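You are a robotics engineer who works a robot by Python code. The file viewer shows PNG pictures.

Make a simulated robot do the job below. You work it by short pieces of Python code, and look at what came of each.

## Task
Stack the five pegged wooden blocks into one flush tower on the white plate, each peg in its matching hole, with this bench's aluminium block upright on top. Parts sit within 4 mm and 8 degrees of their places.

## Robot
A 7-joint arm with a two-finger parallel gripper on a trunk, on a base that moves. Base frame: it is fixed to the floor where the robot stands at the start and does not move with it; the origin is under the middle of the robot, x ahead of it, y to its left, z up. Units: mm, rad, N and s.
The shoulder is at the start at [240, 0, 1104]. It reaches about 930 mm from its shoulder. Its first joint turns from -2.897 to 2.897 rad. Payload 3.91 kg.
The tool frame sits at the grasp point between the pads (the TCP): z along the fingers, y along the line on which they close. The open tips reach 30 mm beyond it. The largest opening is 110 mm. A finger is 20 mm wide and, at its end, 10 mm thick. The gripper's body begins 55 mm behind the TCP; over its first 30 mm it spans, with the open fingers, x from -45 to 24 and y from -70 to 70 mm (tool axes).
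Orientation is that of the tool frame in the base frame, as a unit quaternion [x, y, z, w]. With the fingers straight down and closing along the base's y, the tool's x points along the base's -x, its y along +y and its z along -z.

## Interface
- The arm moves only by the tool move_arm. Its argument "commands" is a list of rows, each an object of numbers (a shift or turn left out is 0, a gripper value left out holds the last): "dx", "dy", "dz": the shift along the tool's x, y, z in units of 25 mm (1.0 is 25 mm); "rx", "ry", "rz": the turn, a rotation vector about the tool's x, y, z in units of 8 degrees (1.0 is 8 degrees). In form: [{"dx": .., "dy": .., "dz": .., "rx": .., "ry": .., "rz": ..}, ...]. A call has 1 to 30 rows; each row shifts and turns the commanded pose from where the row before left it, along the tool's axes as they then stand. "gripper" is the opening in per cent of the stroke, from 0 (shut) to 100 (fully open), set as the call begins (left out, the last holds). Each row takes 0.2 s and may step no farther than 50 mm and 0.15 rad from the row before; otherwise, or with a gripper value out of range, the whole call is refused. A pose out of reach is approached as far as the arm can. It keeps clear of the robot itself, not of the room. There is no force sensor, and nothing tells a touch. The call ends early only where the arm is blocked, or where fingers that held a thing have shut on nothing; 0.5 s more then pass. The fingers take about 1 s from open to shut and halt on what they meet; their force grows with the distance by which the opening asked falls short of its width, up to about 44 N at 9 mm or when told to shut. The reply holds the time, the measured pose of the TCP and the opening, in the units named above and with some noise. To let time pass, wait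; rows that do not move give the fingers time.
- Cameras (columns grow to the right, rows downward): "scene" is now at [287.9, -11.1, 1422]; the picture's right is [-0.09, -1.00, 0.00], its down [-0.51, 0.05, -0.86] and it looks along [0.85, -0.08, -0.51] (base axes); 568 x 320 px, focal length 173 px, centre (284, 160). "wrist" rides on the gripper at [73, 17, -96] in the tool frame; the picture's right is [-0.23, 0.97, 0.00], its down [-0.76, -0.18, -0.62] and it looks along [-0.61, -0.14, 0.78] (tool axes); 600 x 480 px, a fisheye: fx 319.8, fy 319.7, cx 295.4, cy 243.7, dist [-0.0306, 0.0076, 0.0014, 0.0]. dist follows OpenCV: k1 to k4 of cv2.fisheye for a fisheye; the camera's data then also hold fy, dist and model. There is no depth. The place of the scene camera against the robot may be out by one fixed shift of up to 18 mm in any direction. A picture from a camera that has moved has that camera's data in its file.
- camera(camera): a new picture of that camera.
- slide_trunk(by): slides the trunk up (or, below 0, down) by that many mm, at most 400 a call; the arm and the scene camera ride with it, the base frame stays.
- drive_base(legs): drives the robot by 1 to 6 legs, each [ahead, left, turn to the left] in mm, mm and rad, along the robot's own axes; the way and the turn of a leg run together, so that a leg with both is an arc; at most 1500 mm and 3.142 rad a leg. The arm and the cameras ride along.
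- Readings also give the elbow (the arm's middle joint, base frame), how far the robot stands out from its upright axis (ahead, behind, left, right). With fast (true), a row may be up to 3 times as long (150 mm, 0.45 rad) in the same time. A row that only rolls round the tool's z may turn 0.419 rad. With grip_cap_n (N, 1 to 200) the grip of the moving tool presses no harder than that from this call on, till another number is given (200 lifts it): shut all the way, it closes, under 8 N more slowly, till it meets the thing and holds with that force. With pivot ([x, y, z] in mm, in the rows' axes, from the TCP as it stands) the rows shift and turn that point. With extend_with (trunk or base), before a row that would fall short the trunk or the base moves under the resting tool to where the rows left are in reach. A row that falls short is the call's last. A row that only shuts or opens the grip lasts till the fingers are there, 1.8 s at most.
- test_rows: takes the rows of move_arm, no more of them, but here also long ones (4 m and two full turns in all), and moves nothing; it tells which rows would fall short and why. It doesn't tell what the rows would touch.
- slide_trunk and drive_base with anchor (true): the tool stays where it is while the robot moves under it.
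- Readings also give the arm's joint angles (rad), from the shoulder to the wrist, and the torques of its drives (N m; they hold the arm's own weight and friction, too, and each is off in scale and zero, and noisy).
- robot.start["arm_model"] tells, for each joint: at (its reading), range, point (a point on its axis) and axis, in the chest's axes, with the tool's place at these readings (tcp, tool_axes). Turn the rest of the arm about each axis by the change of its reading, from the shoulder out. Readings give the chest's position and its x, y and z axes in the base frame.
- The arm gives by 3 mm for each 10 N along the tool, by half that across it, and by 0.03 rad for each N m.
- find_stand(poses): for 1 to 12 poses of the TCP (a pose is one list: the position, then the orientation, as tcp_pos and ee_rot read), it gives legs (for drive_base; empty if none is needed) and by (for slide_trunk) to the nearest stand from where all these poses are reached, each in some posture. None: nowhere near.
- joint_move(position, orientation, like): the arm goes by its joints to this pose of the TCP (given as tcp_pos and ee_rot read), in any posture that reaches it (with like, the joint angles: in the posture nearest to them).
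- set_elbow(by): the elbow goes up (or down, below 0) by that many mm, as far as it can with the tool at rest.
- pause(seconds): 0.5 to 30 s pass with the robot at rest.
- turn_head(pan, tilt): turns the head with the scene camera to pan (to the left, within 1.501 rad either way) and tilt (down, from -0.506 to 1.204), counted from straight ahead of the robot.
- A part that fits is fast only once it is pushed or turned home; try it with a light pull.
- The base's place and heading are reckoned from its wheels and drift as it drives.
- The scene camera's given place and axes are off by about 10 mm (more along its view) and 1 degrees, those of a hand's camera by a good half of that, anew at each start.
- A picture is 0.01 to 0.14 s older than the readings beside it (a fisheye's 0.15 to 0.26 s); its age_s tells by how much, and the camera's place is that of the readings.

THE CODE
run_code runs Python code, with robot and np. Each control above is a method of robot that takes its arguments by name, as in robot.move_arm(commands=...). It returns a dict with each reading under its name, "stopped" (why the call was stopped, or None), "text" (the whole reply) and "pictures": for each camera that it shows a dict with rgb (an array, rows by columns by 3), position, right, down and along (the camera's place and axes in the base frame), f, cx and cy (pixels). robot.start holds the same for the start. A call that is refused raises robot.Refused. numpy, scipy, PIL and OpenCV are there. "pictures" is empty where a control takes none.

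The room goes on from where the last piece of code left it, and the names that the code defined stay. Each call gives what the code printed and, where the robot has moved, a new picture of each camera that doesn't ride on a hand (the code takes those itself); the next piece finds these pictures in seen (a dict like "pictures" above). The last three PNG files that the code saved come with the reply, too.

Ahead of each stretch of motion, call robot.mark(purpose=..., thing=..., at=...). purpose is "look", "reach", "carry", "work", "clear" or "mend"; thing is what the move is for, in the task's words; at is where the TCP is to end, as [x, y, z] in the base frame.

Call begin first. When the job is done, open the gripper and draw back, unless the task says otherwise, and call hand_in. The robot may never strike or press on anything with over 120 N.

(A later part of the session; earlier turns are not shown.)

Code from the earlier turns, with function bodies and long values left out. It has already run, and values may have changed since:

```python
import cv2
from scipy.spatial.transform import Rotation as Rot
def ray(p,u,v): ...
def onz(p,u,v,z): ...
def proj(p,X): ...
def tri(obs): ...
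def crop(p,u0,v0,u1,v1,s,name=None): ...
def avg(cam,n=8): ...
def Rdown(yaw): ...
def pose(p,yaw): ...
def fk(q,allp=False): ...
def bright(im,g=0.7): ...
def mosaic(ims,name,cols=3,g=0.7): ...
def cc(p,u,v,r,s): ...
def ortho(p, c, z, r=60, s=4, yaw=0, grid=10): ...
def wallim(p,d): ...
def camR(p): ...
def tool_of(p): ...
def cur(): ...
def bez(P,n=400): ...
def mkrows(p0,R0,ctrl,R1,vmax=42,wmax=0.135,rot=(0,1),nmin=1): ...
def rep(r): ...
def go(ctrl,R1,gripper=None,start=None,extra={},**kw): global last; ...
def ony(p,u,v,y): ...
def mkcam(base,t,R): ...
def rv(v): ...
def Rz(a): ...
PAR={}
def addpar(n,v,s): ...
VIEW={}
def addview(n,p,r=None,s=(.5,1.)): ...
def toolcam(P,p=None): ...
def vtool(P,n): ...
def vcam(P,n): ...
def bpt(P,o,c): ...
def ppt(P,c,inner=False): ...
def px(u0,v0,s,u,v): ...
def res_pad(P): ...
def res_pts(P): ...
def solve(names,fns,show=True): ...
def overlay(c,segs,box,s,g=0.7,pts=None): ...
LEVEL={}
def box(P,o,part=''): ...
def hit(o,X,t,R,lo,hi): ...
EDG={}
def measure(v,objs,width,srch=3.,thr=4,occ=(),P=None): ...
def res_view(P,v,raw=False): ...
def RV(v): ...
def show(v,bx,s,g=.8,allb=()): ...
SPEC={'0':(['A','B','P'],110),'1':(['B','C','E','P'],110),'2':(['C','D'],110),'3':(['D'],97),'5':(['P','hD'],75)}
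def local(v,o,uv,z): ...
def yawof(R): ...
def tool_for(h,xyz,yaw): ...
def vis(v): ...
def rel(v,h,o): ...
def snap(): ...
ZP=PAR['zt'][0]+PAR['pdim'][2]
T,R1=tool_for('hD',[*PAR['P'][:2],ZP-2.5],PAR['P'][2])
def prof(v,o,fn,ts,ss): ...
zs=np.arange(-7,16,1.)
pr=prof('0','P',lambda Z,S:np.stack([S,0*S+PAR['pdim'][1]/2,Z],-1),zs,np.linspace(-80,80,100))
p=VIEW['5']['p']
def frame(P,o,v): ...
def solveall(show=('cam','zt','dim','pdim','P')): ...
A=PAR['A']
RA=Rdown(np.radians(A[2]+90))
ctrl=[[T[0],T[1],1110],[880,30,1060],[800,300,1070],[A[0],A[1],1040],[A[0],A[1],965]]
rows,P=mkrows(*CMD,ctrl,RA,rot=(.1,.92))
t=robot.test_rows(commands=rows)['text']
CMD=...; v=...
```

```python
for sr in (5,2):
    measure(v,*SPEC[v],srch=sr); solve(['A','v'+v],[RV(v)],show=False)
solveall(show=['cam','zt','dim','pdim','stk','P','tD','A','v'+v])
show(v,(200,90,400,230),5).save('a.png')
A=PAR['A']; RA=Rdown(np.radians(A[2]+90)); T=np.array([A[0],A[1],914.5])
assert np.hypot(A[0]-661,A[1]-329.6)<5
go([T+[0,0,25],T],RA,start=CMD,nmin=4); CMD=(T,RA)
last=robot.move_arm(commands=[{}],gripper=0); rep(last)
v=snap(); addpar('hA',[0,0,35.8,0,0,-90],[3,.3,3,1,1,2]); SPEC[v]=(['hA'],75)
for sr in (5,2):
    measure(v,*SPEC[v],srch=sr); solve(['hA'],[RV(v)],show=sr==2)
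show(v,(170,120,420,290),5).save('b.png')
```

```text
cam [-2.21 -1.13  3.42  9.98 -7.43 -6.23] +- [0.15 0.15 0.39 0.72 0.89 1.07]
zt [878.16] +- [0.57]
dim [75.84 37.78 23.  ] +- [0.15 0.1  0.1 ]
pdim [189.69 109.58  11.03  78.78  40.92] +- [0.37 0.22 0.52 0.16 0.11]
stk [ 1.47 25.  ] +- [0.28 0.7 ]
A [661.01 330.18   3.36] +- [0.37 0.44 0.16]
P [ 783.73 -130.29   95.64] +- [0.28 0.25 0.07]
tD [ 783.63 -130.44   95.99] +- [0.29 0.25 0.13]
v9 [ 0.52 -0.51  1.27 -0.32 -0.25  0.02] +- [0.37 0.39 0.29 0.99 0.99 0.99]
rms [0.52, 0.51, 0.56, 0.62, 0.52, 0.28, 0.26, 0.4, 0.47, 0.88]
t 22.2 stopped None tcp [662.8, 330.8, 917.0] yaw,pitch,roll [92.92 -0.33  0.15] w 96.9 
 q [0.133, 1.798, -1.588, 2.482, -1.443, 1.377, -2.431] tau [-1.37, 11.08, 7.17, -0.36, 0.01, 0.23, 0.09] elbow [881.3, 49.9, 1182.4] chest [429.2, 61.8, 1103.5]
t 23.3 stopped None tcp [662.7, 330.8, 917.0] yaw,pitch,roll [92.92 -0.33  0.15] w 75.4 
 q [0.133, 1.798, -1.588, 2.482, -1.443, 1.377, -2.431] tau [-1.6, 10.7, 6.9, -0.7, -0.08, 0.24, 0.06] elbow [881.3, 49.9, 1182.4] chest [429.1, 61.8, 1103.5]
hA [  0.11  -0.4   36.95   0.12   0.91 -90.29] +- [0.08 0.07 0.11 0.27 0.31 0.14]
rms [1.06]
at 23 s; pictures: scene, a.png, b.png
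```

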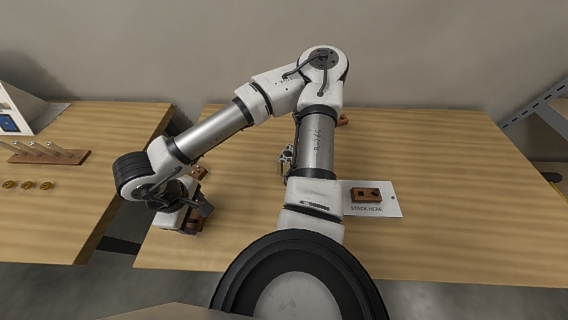

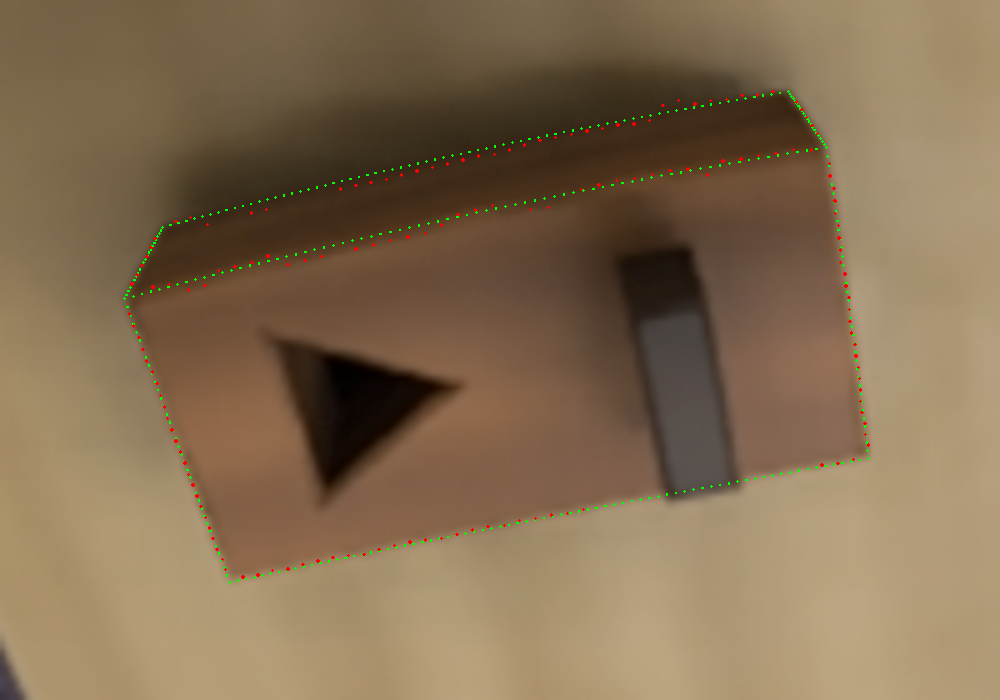

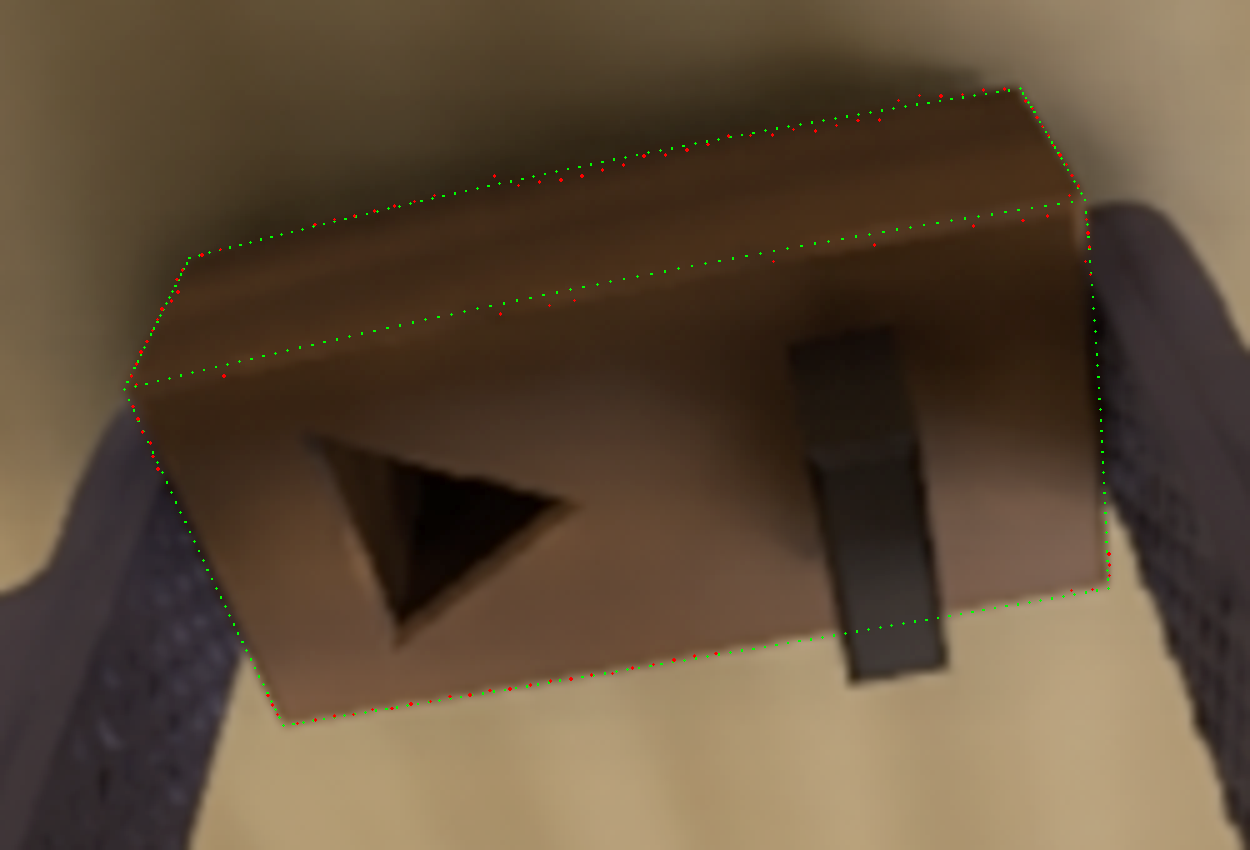

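```python
SPEC.pop('9'); SPEC.pop('10'); solveall(show=['zt','dim','pdim','stk','P','tD'])
def zlev(k): return PAR['zt'][0]+PAR['pdim'][2]+PAR['stk'][0]+k*PAR['stk'][1]
def carry(h,k,yaw,mid,thing,gap=23,zup=1110,zin=110):
    global CMD
    T,R1=tool_for(h,[*PAR['P'][:2],zlev(k)+gap],yaw)
    ctrl=[[CMD[0][0],CMD[0][1],zup]]+mid+[T+[0,0,zin],T]
    rows,P=mkrows(*CMD,ctrl,R1,rot=(.07,.9)); print(P.round().tolist()); t=robot.test_rows(commands=rows)['text']; print(t)
    assert 'every row' in t
    robot.mark(purpose='carry',thing=thing,at=[float(x) for x in T-[0,0,gap]])
    go(ctrl,R1,start=CMD,rot=(.07,.9)); CMD=(T,R1)
def check(h,tower,name='a.png',w=75):
    v=snap(); SPEC[v]=(['P']+tower+[h],w)
    for sr in (4,2,1.5):
        measure(v,*SPEC[v],srch=sr,thr=7); solve(['v'+v,h],[RV(v)],show=sr==1.5)
    rel(v,h,tower[-1]); print('vis-cmd',vis(v)[0]-CMD[0],np.degrees((vis(v)[1]*CMD[1].inv()).as_rotvec()))
    show(v,(150,70,430,290),5).save(name); return v
carry('hA',1,PAR['P'][2]-180,[[800,300,1070],[880,30,1060]],'wooden block with the triangular hole',zup=1070,zin=120)
v=check('hA',['tD'])
```

```text
zt [878.82] +- [0.59]
dim [75.75 37.79 22.97] +- [0.16 0.11 0.11]
pdim [189.53 109.53  10.45  78.71  40.92] +- [0.38 0.22 0.54 0.16 0.12]
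stk [ 1.5 25. ] +- [0.29 0.7 ]
P [ 783.93 -130.25   95.61] +- [0.29 0.27 0.07]
tD [ 783.8  -130.4    95.98] +- [0.3  0.27 0.13]
rms [0.49, 0.51, 0.57, 0.62, 0.51, 0.28, 0.26, 0.4, 0.47]
[[661.0, 330.0, 914.0], [661.0, 330.0, 927.0], [666.0, 329.0, 956.0], [680.0, 321.0, 992.0], [703.0, 304.0, 1020.0], [728.0, 279.0, 1038.0], [750.0, 247.0, 1049.0], [769.0, 213.0, 1056.0], [785.0, 176.0, 1061.0], [797.0, 138.0, 1063.0], [805.0, 99.0, 1064.0], [811.0, 59.0, 1064.0], [813.0, 19.0, 1062.0], [811.0, -21.0, 1059.0], [806.0, -60.0, 1051.0], [797.0, -96.0, 1037.0], [788.0, -123.0, 1010.0], [784.0, -129.0, 985.0], [784.0, -130.0, 976.0]]
every row is in reach
t 27.5 stopped None tcp [784.3, -130.3, 976.3] yaw,pitch,roll [5.96 0.1  0.23] w 75.1 
 q [1.84, 1.607, -1.333, 2.393, -1.365, 1.703, -2.674] tau [-1.49, 11.59, 7.63, -1.28, 0.03, 0.28, 0.03] elbow [468.4, -294.6, 1124.3] chest [429.7, 62.5, 1104.0]
v11 [-0.15  0.28 -0.43  0.68  0.21 -0.16] +- [0.09 0.08 0.1  0.76 0.96 0.84]
hA [ -0.02  -0.4   37.15  -0.02   0.25 -89.9 ] +- [0.08 0.06 0.11 0.25 0.3  0.13]
rms [0.35]
held vs tD : ahead,left,gap [ 0.79  0.18 24.69] yaw 0.09 tilt [ 0.35 -0.32]
vis-cmd [ 0.57 -0.12 -0.13] [0.33 0.1  0.06]
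at 27 s; pictures: scene, a.png
```

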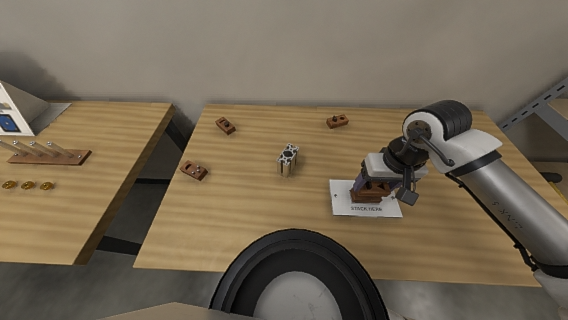

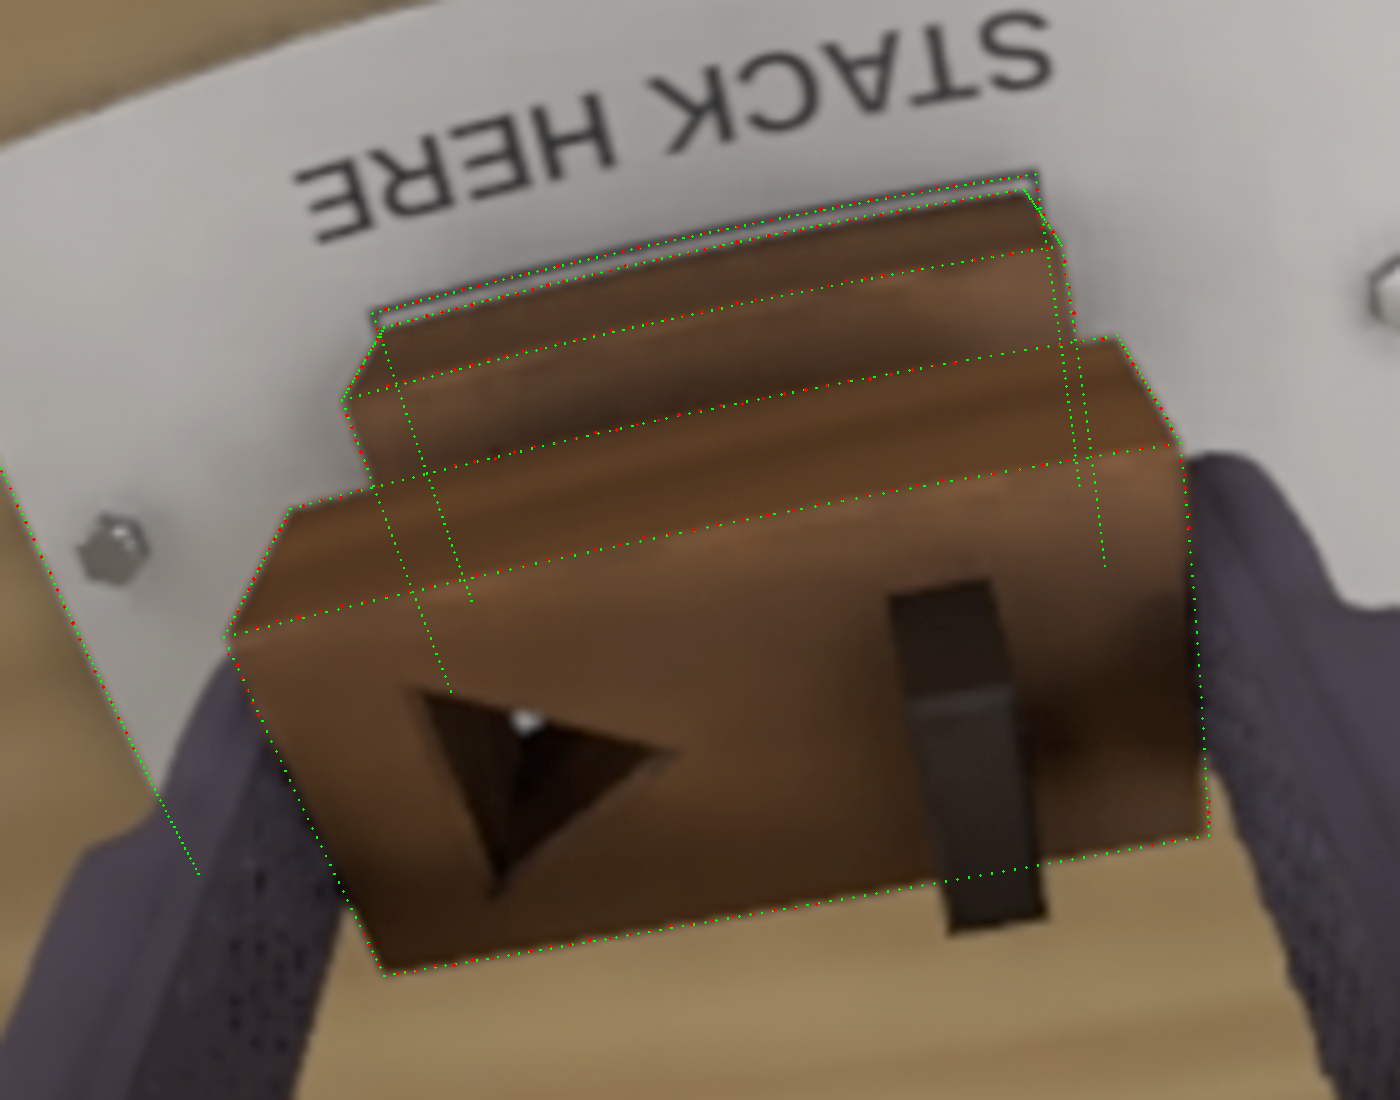

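```python
def rows_from(p0,R0,pts,Rs):
    rows=[]
    for p,R in zip(pts,Rs):
        d=R0.inv().apply(p-p0)/25; r=np.degrees((R0.inv()*R).as_rotvec())/8
        rows.append(dict(zip(['dx','dy','dz','rx','ry','rz'],map(float,np.r_[d,r])))); p0,R0=p,R
    return rows
def insert(v,h,o,gain=.85,press=3.0,g0=2.0):
    global CMD,last
    d,dy=rel(v,h,o); c=-gain*(Rz(np.radians(PAR['P'][2]-90))@[d[0],d[1],0]); D=d[2]-g0+press
    R1=Rot.from_euler('z',-np.radians(dy)*gain)*CMD[1]
    pts=[CMD[0]+c-[0,0,D*f] for f in (.13,.28,.47,.68,.88,1)]
    last=robot.move_arm(commands=rows_from(*CMD,pts,[R1]*6)); rep(last); CMD=(pts[-1],R1)
insert(v,'hA','tD')
v=check('hA',['tD'])
```

```text
held vs tD : ahead,left,gap [ 0.79  0.18 24.69] yaw 0.09 tilt [ 0.35 -0.32]
t 28.9 stopped None tcp [783.2, -130.1, 953.0] yaw,pitch,roll [ 5.84 -0.12  0.11] w 75.1 
 q [1.85, 1.578, -1.398, 2.412, -1.435, 1.677, -2.677] tau [-1.45, 10.26, 4.62, -0.21, -0.08, 0.35, 0.05] elbow [461.3, -290.7, 1115.5] chest [429.2, 62.7, 1104.2]
v12 [-0.24 -0.15  0.32 -0.29  0.31  0.24] +- [0.07 0.07 0.09 0.77 0.96 0.82]
hA [  0.09  -0.4   37.15  -0.01   0.29 -89.72] +- [0.08 0.06 0.11 0.25 0.3  0.13]
rms [0.56]
held vs tD : ahead,left,gap [-0.4  -0.1   2.11] yaw 0.21 tilt [ 0.23 -0.24]
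vis-cmd [ 0.07 -0.25  2.98] [ 0.26 -0.07  0.08]
at 29 s; pictures: scene, a.png
```

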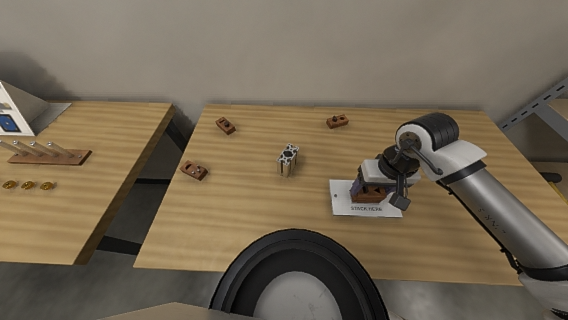

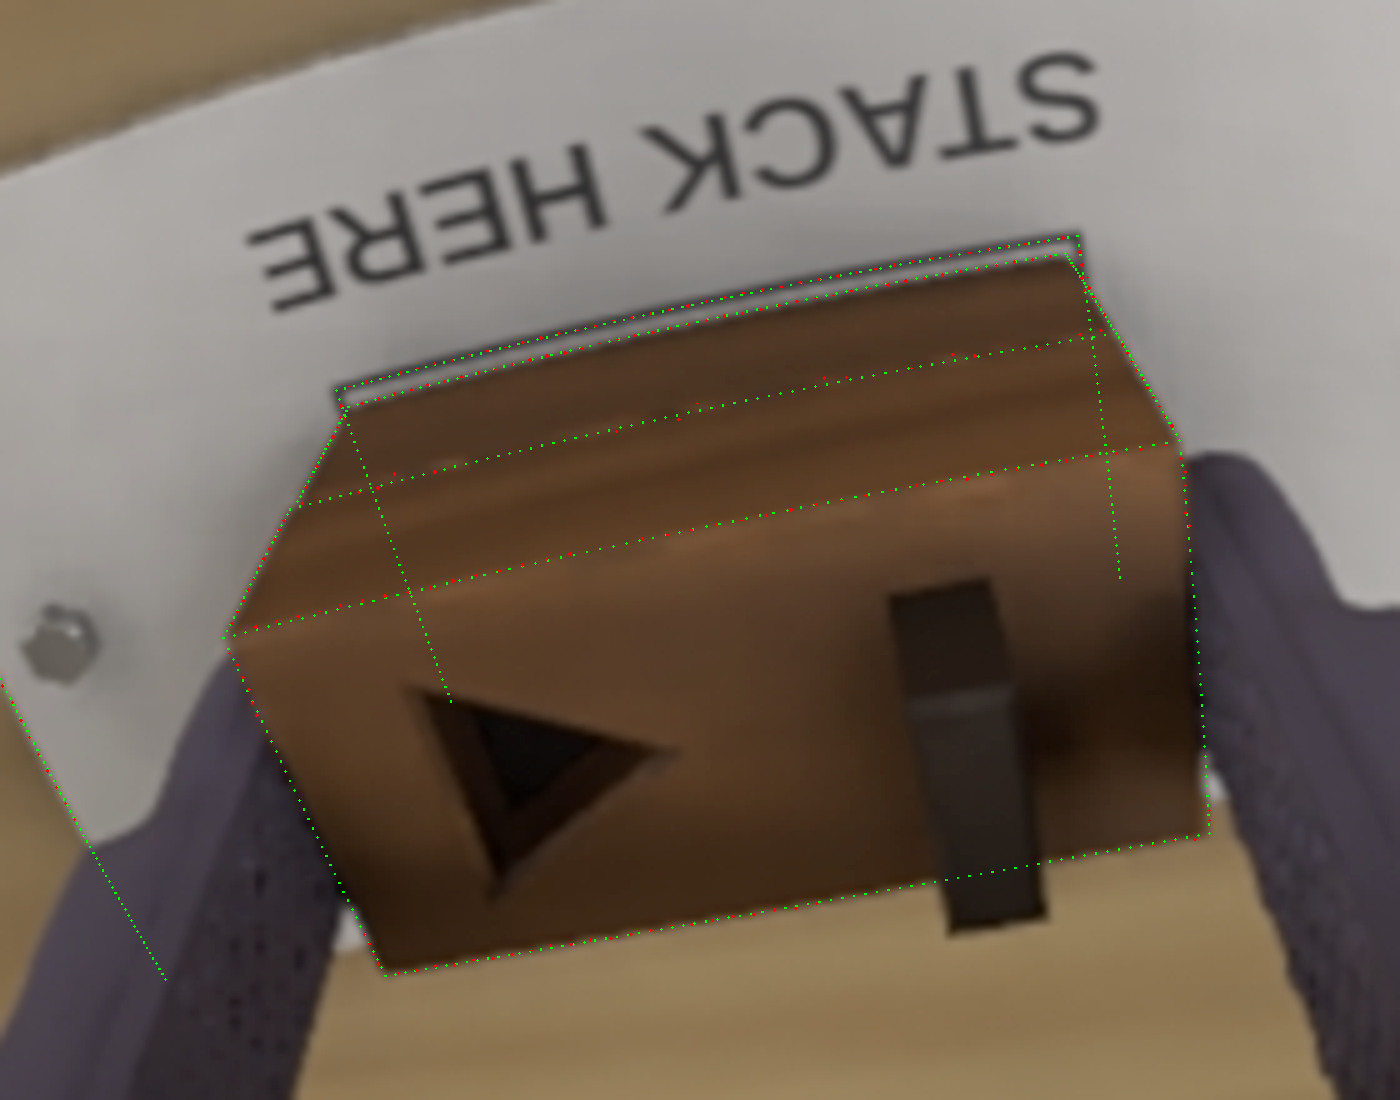

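```python
SPEC.pop(v)
def release(tn,k,yaw,below,thing):
    global last
    robot.mark(purpose='clear',thing=thing,at=[float(x) for x in CMD[0]+[0,0,60]])
    last=robot.move_arm(commands=[{}],gripper=88); rep(last)
    v=snap(); LEVEL[tn]=k; addpar(tn,[*PAR['P'][:2],yaw],[2,2,3]); sp=(['P']+below+[tn],97)
    for sr in (3,1.5):
        measure(v,*sp,srch=sr,thr=9); dropseams(v); solve(['v'+v,tn],[RV(v)],show=sr==1.5)
    return v
def dropseams(v):
    lv=[LEVEL[e['o']] for e in EDG[v] if e['o'] in LEVEL]; top=max(lv) if lv else 0
    def seam(e):
        if e['o'] not in LEVEL or e['ia'][2]!=e['ib'][2]: return False
        return (e['ia'][2]==0 and LEVEL[e['o']]>0) or (e['ia'][2]==1 and LEVEL[e['o']]<top)
    EDG[v]=[e for e in EDG[v] if not seam(e)]
def plan_reach(o,hy,mid,zup,zin,z=913.5):
    X=PAR[o]; R1=Rdown(np.radians(X[2]-hy)); T=np.array([X[0],X[1],z])
    ctrl=[[CMD[0][0],CMD[0][1],zup]]+mid+[T+[0,0,zin],T+[0,0,zin*.5],T]
    rows,P=mkrows(*CMD,ctrl,R1,rot=(.1,.85)); print(P.round().tolist()); t=robot.test_rows(commands=rows)['text']; print(t)
    assert 'every row' in t
    return rows,T,R1
rows,T,R1=plan_reach('C',90,[],1090,160)
v=release('tA',1,PAR['P'][2]-180,['tD'],'wooden block with the triangular hole'); show(v,(150,70,430,290),4).save('a.png')
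robot.mark(purpose='reach',thing='wooden block with the slot hole',at=[float(x) for x in T])
last=robot.move_arm(commands=rows); rep(last); CMD=(T,R1)
v=snap(); show(v,(120,90,480,330),3,allb=['C']).save('b.png')
```

```text
[[783.0, -130.0, 950.0], [784.0, -128.0, 963.0], [791.0, -114.0, 988.0], [804.0, -84.0, 1010.0], [820.0, -49.0, 1025.0], [837.0, -13.0, 1034.0], [853.0, 24.0, 1041.0], [870.0, 61.0, 1045.0], [887.0, 98.0, 1047.0], [904.0, 135.0, 1047.0], [921.0, 173.0, 1045.0], [937.0, 210.0, 1040.0], [954.0, 246.0, 1033.0], [970.0, 282.0, 1023.0], [986.0, 317.0, 1008.0], [1000.0, 347.0, 984.0], [1008.0, 365.0, 949.0], [1009.0, 367.0, 923.0], [1009.0, 367.0, 914.0]]
every row is in reach
t 29.7 stopped None tcp [782.7, -130.6, 950.0] yaw,pitch,roll [ 5.5  -0.13  0.22] w 97.4 
 q [1.852, 1.574, -1.405, 2.414, -1.442, 1.674, -2.669] tau [-1.67, 11.42, 7.37, -0.18, -0.01, 0.24, 0.1] elbow [460.7, -294.5, 1112.7] chest [429.6, 62.5, 1103.8]
v13 [ 0.55 -0.21 -0.05 -0.38 -0.41  1.48] +- [0.07 0.07 0.06 0.74 0.88 0.79]
tA [ 783.46 -130.54  -84.41] +- [0.08 0.06 0.15]
rms [0.55]
t 33.7 stopped None tcp [1009.2, 367.3, 914.9] yaw,pitch,roll [-36.62   0.25   0.04] w 97.4 
 q [0.183, 1.752, -1.723, 1.525, -1.377, 1.428, -1.192] tau [-1.17, 17.11, 8.84, -1.07, -0.11, 0.12, 0.0] elbow [884.8, 29.5, 1163.9] chest [429.1, 61.8, 1103.1]
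at 34 s; pictures: scene, a.png, b.png
```

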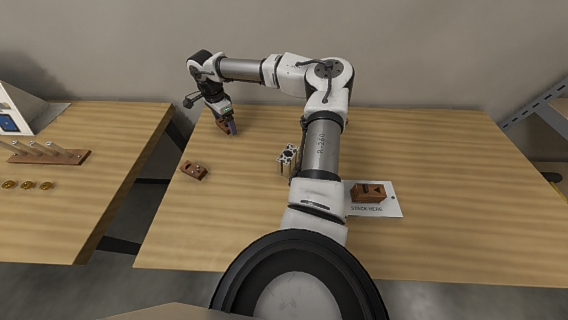

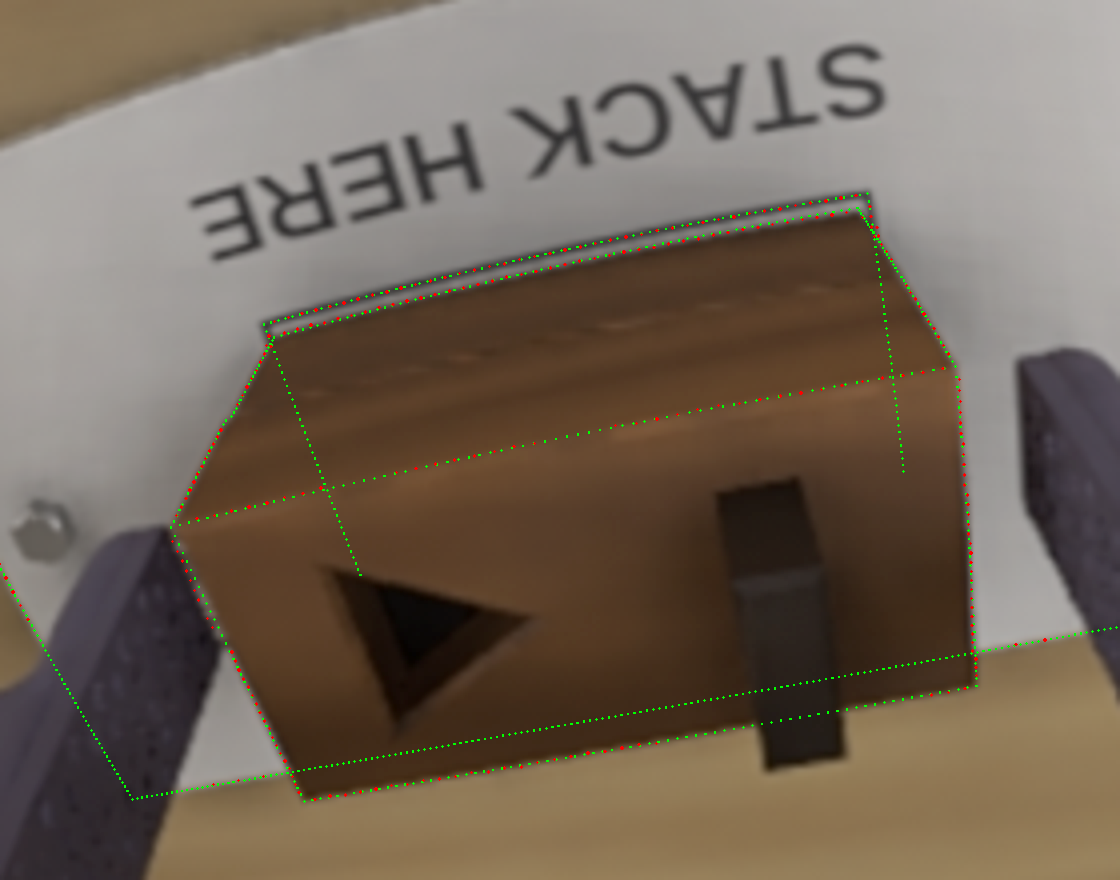

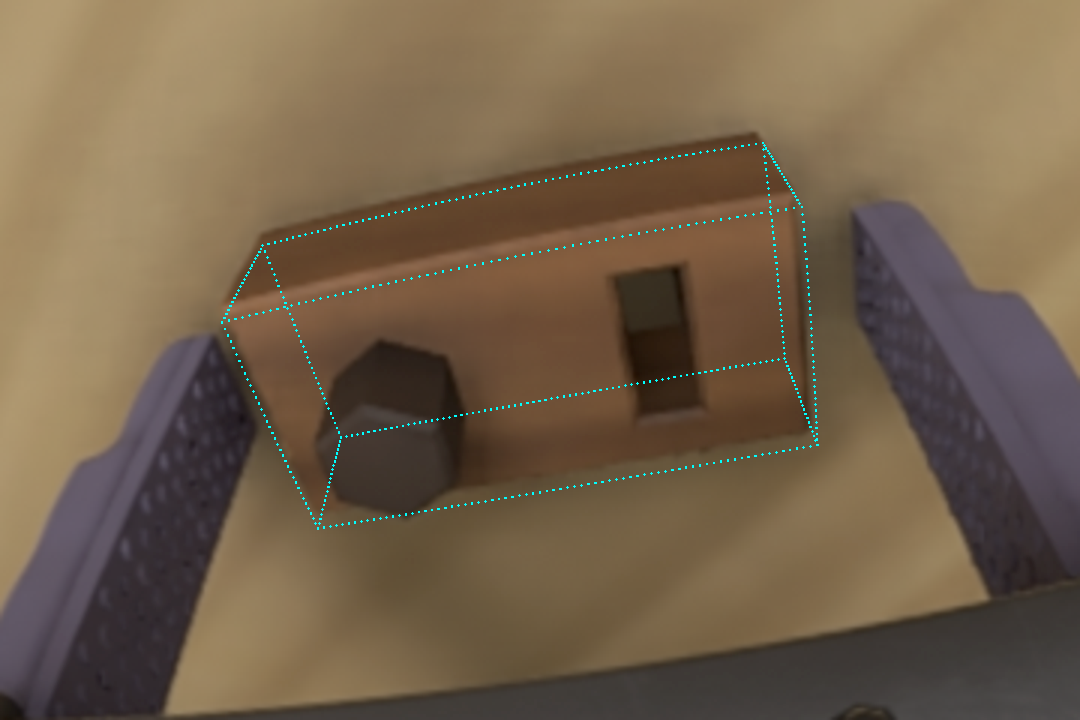

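```python
def grip(h,hy,x0=0,z0=35.8,name='b.png'):
    global last
    last=robot.move_arm(commands=[{}],gripper=0); rep(last); assert 70<last['width']<78
    v=snap(); addpar(h,[x0,-.35,z0,0,0,hy],[3,.3,3,1,1,2])
    for sr in (5,2,1.5):
        measure(v,[h],75,srch=sr); solve([h],[RV(v)],show=sr==1.5)
    show(v,(170,120,420,290),4).save(name); return v
grip('hC',90,1.5)
carry('hC',2,PAR['P'][2],[],'wooden block with the slot hole',zup=1100,zin=90)
v=check('hC',['tD','tA'])
```

```text
t 35.1 stopped None tcp [1009.2, 367.3, 914.9] yaw,pitch,roll [-37.09   0.29   0.14] w 75.1 
 q [0.185, 1.754, -1.723, 1.525, -1.377, 1.428, -1.183] tau [-1.53, 17.07, 8.76, -1.15, -0.07, 0.2, 0.05] elbow [885.0, 31.1, 1163.7] chest [429.2, 61.8, 1103.1]
hC [ 1.39 -0.19 35.73 -1.05 -0.93 90.5 ] +- [0.08 0.07 0.11 0.27 0.36 0.15]
rms [0.86]
[[1009.0, 367.0, 914.0], [1009.0, 367.0, 926.0], [1005.0, 359.0, 953.0], [995.0, 337.0, 984.0], [982.0, 308.0, 1008.0], [968.0, 276.0, 1025.0], [952.0, 242.0, 1038.0], [937.0, 207.0, 1047.0], [921.0, 171.0, 1054.0], [905.0, 135.0, 1059.0], [888.0, 99.0, 1061.0], [872.0, 63.0, 1062.0], [856.0, 27.0, 1061.0], [840.0, -9.0, 1058.0], [824.0, -44.0, 1052.0], [808.0, -79.0, 1043.0], [793.0, -112.0, 1027.0], [786.0, -128.0, 1009.0], [785.0, -130.0, 1000.0]]
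every row is in reach
t 39.2 stopped None tcp [785.9, -128.7, 999.2] yaw,pitch,roll [5.16 0.1  0.23] w 75.1 
 q [1.84, 1.667, -1.281, 2.372, -1.29, 1.698, -2.67] tau [-1.11, 10.86, 7.08, -1.28, -0.12, 0.14, 0.11] elbow [463.4, -293.2, 1151.1] chest [428.8, 61.8, 1103.8]
v16 [-0.17 -0.55  0.45 -0.9  -0.14 -1.25] +- [0.1  0.07 0.11 0.68 0.89 0.78]
hC [ 1.37 -0.32 35.84  0.2  -0.16 89.99] +- [0.08 0.07 0.1  0.26 0.34 0.14]
rms [0.54]
held vs tA : ahead,left,gap [ 0.75  0.49 25.  ] yaw -0.27 tilt [-0.21 -0.04]
vis-cmd [0.18 0.27 0.08] [ 0.22 -0.03  0.22]
at 39 s; pictures: scene, b.png, a.png
```

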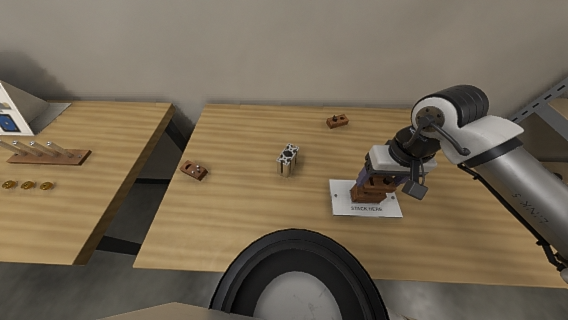

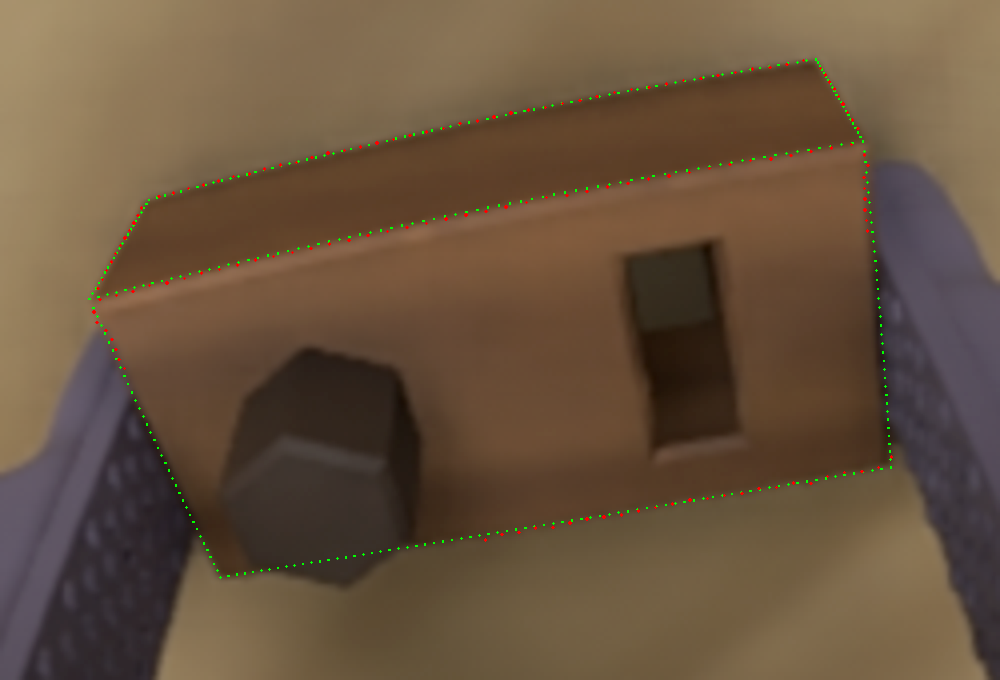

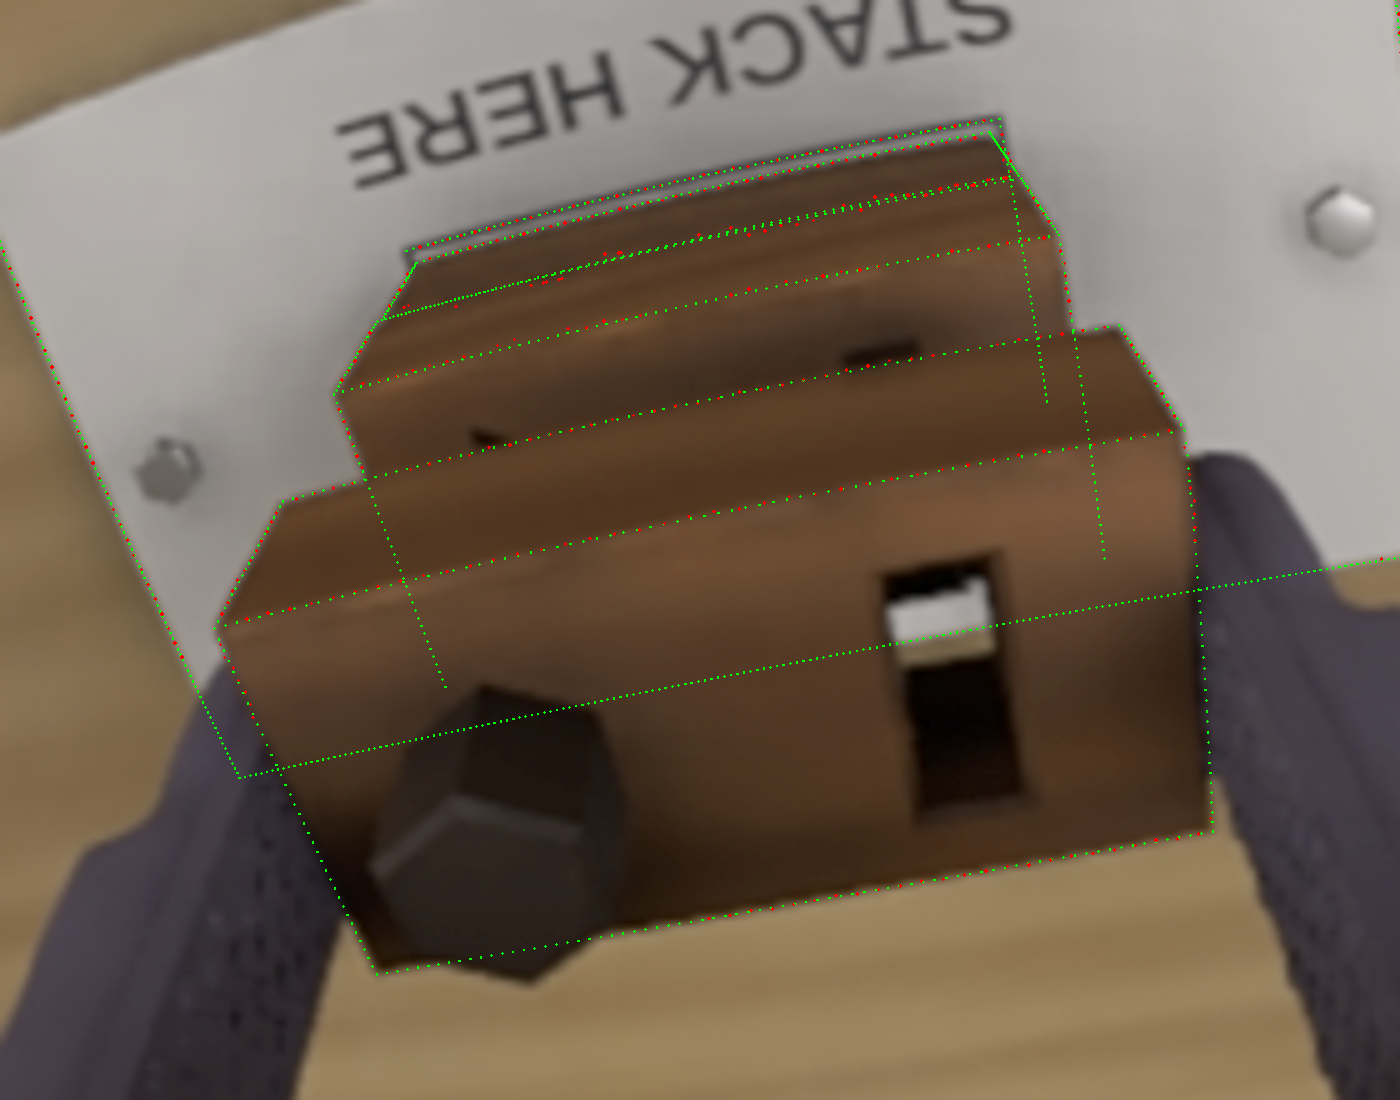

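```python
def check(h,tower,name='a.png',w=75,fit=True):
    v=snap(); sp=(['P']+tower+[h],w)
    for sr in (4,2,1.5):
        measure(v,*sp,srch=sr,thr=7); dropseams(v)
        if not fit: EDG[v]=[e for e in EDG[v] if not (e['ia'][2]==e['ib'][2] and ((e['o']==h and e['ia'][2]==0) or (e['o']==tower[-1] and e['ia'][2]==1)))]
        solve(['v'+v]+([h] if fit else []),[RV(v)],show=sr==1.5)
    if fit: SPEC[v]=sp
    rel(v,h,tower[-1]); print('vis-cmd',vis(v)[0]-CMD[0],np.degrees((vis(v)[1]*CMD[1].inv()).as_rotvec()))
    show(v,(150,70,430,290),5).save(name); return v
dropseams(v)
insert(v,'hC','tA',gain=.6)
v=check('hC',['tD','tA'],fit=False)
```

```text
held vs tA : ahead,left,gap [ 0.75  0.49 25.  ] yaw -0.27 tilt [-0.21 -0.04]
t 40.6 stopped None tcp [784.3, -130.0, 977.0] yaw,pitch,roll [ 5.16 -0.01  0.11] w 75.1 
 q [1.845, 1.639, -1.342, 2.395, -1.356, 1.674, -2.667] tau [-1.51, 10.3, 5.13, -0.72, -0.01, 0.21, -0.02] elbow [462.9, -292.1, 1132.6] chest [428.4, 61.9, 1104.0]
v17 [-0.12  0.2   1.06  0.8   0.08  0.2 ] +- [0.08 0.07 0.11 0.7  0.92 0.84]
rms [0.46]
held vs tA : ahead,left,gap [0.   0.27 2.88] yaw -0.37 tilt [-0.12  0.06]
vis-cmd [-0.07  0.36  3.95] [ 0.12  0.06 -0.04]
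at 41 s; pictures: scene, a.png
```

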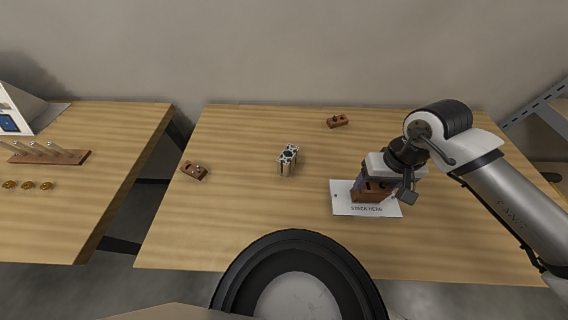

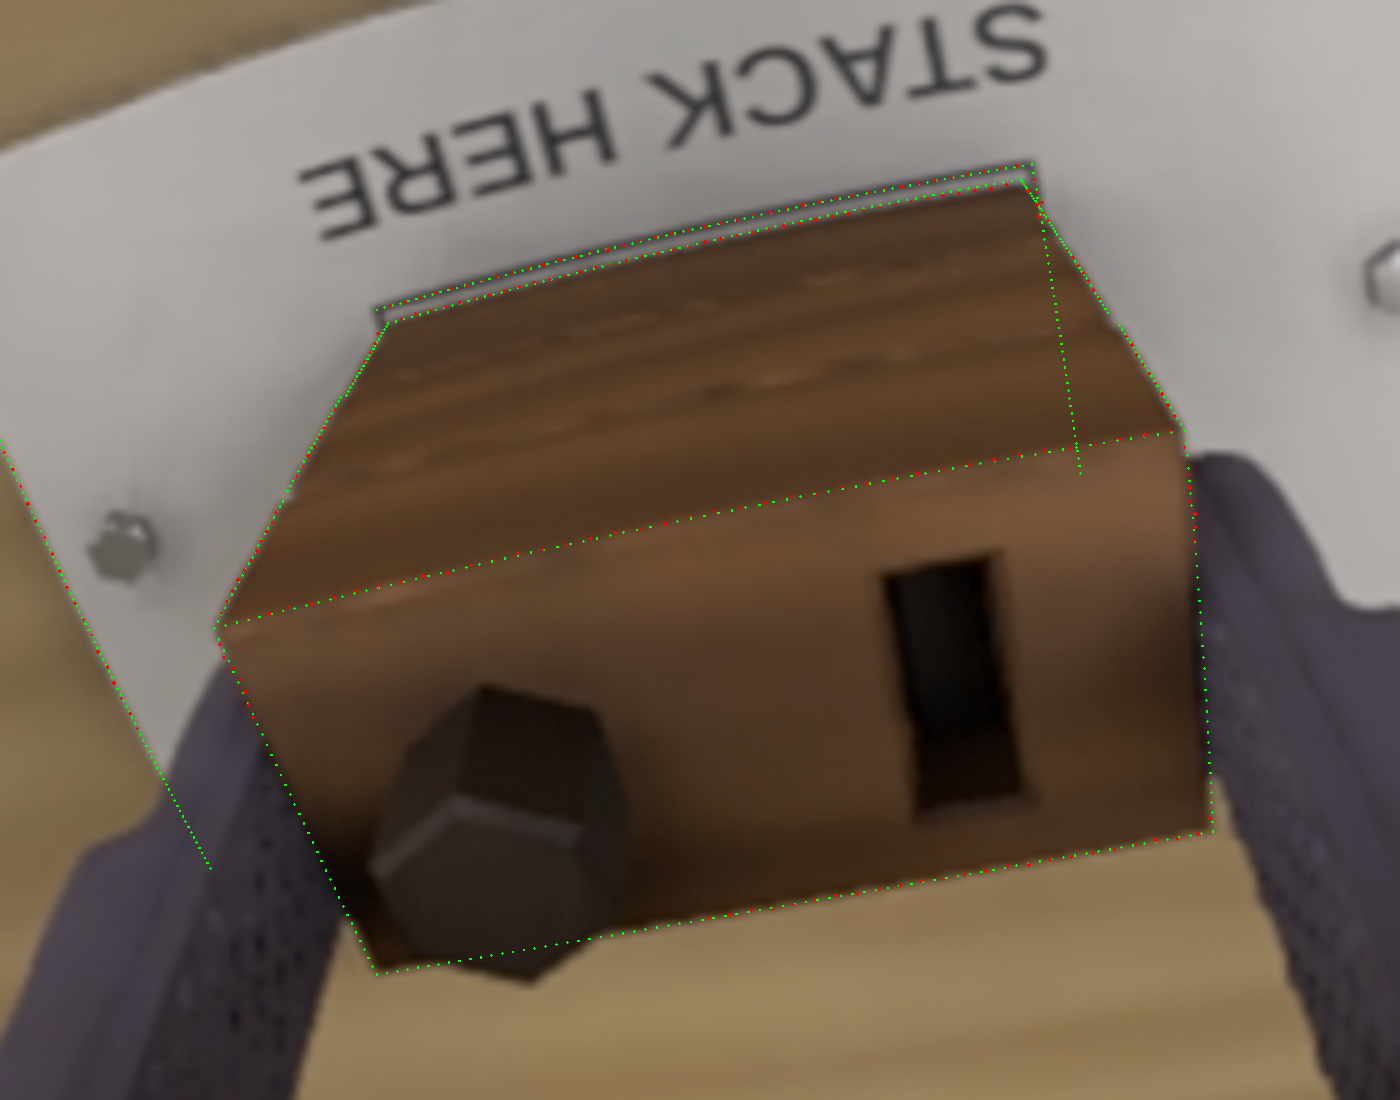

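```python
rows,T,R1=plan_reach('E',-90,[[CMD[0][0],CMD[0][1],1080]],1060,140)
v=release('tC',2,PAR['P'][2],['tD','tA'],'wooden block with the slot hole'); SPEC[v]=(['P','tD','tA','tC'],97); vr=v
robot.mark(purpose='reach',thing='wooden block with the hexagonal hole',at=[float(x) for x in T])
last=robot.move_arm(commands=rows); rep(last); CMD=(T,R1)
v=snap(); show(v,(120,90,480,330),3,allb=['E']).save('b.png')
SPEC['13']=(['P','tD','tA'],97)
solveall(show=['cam','zt','dim','pdim','stk','P','tD','tA','tC','B']); show(vr,(150,70,430,290),4).save('a.png')
```

```text
[[785.0, -130.0, 974.0], [785.0, -130.0, 986.0], [789.0, -129.0, 1015.0], [815.0, -124.0, 1042.0], [853.0, -115.0, 1051.0], [892.0, -107.0, 1051.0], [930.0, -98.0, 1046.0], [969.0, -90.0, 1038.0], [1006.0, -82.0, 1026.0], [1041.0, -74.0, 1009.0], [1071.0, -68.0, 983.0], [1088.0, -64.0, 948.0], [1091.0, -63.0, 923.0], [1091.0, -63.0, 914.0]]
would fall short: row 10, 11 (row 10: joint 7 at its end (1 is at the shoulder); short by 18.0 mm and 0.017 rad; another posture of the arm reaches the last pose; with extend_with the robot looks for a place from which the rows are in reach)
Traceback (most recent call last):
  File "code29", line 2, in <module>
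    rows,T,R1=plan_reach('E',-90,[[CMD[0][0],CMD[0][1],1080]],1060,140)
              ~~~~~~~~~~^^^^^^^^^^^^^^^^^^^^^^^^^^^^^^^^^^^^^^^^^^^^^^^
  File "code26", line 21, in plan_reach
    assert 'every row' in t
           ^^^^^^^^^^^^^^^^
AssertionError
at 41 s; pictures: scene
```

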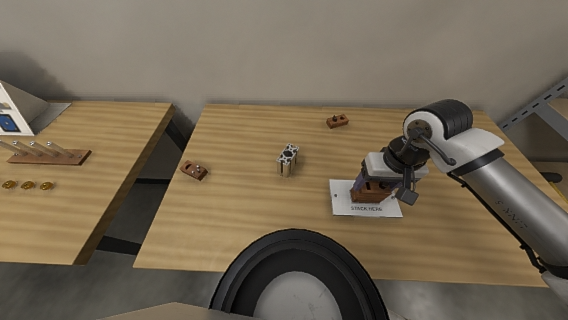

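```python
def plan_reach(o,hy,mid,zup,zin,z=913.5,rot=(.1,.85)):
    X=PAR[o]; R1=Rdown(np.radians(X[2]-hy)); T=np.array([X[0],X[1],z])
    ctrl=[[CMD[0][0],CMD[0][1],zup]]+mid+[T+[0,0,zin],T+[0,0,zin*.5],T]
    rows,P=mkrows(*CMD,ctrl,R1,rot=rot,wmax=.147); print(P.round().tolist()); print([round(r['rz']*8,1) for r in rows]); t=robot.test_rows(commands=rows)['text']; print(t)
    assert 'every row' in t
    return rows,T,R1
rows,T,R1=plan_reach('E',0,[[CMD[0][0],CMD[0][1],1080]],1060,140,rot=(.07,.92))
v=release('tC',2,PAR['P'][2],['tD','tA'],'wooden block with the slot hole'); SPEC[v]=(['P','tD','tA','tC'],97); vr=v
robot.mark(purpose='reach',thing='wooden block with the hexagonal hole',at=[float(x) for x in T])
last=robot.move_arm(commands=rows); rep(last); CMD=(T,R1)
v=snap(); show(v,(120,70,480,330),3,allb=['E']).save('b.png')
SPEC['13']=(['P','tD','tA'],97)
solveall(show=['cam','zt','dim','pdim','stk','P','tD','tA','tC','B']); show(vr,(150,70,430,290),4).save('a.png')
```

```text
[[785.0, -130.0, 974.0], [785.0, -130.0, 986.0], [789.0, -129.0, 1015.0], [815.0, -124.0, 1042.0], [853.0, -115.0, 1051.0], [892.0, -107.0, 1051.0], [930.0, -98.0, 1046.0], [969.0, -90.0, 1038.0], [1006.0, -82.0, 1026.0], [1041.0, -74.0, 1009.0], [1071.0, -68.0, 983.0], [1088.0, -64.0, 948.0], [1091.0, -63.0, 923.0], [1091.0, -63.0, 914.0]]
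[0.0, 2.0, 7.3, 7.3, 7.3, 7.3, 7.3, 7.3, 7.3, 7.3, 7.3, 0.0, 0.0]
every row is in reach
t 41.4 stopped None tcp [784.0, -129.7, 973.5] yaw,pitch,roll [ 5.16 -0.01  0.11] w 97.2 
 q [1.847, 1.635, -1.351, 2.396, -1.361, 1.672, -2.667] tau [-1.32, 11.17, 7.39, -0.83, -0.07, 0.2, 0.05] elbow [465.4, -290.2, 1136.0] chest [428.6, 61.8, 1103.7]
v18 [ 0.72 -0.64 -0.3   0.04  0.01  0.63] +- [0.07 0.07 0.06 0.69 0.91 0.85]
tC [ 783.36 -130.5    95.38] +- [0.08 0.06 0.13]
rms [0.35]
t 44.6 stopped None tcp [1091.2, -63.1, 913.1] yaw,pitch,roll [-62.77   0.     0.  ] w 97.2 
 q [0.958, 1.735, -1.712, 1.499, -1.395, 1.443, -1.531] tau [-1.12, 17.46, 8.97, -0.67, -0.13, 0.19, 0.01] elbow [762.1, -210.9, 1158.1] chest [428.7, 61.8, 1103.5]
cam [-2.24 -1.02  3.55 10.13 -8.07 -5.47] +- [0.15 0.15 0.39 0.62 0.84 1.13]
zt [878.61] +- [0.56]
dim [75.84 37.77 23.03] +- [0.14 0.09 0.09]
pdim [189.38 109.39  10.89  78.6   40.85] +- [0.34 0.21 0.46 0.15 0.11]
stk [ 1.28 24.98] +- [0.23 0.09]
B [801.58 403.78  71.74] +- [0.49 0.61 0.25]
P [ 783.73 -130.09   95.61] +- [0.24 0.2  0.07]
tA [ 783.41 -130.4   -84.38] +- [0.24 0.2  0.14]
tC [ 783.33 -130.34   95.33] +- [0.25 0.2  0.15]
tD [ 783.75 -130.21   95.76] +- [0.24 0.2  0.09]
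rms [0.54, 0.5, 0.57, 0.62, 0.53, 0.28, 0.27, 0.39, 0.49, 0.31, 0.38, 0.31, 0.51]
at 45 s; pictures: scene, b.png, a.png
```

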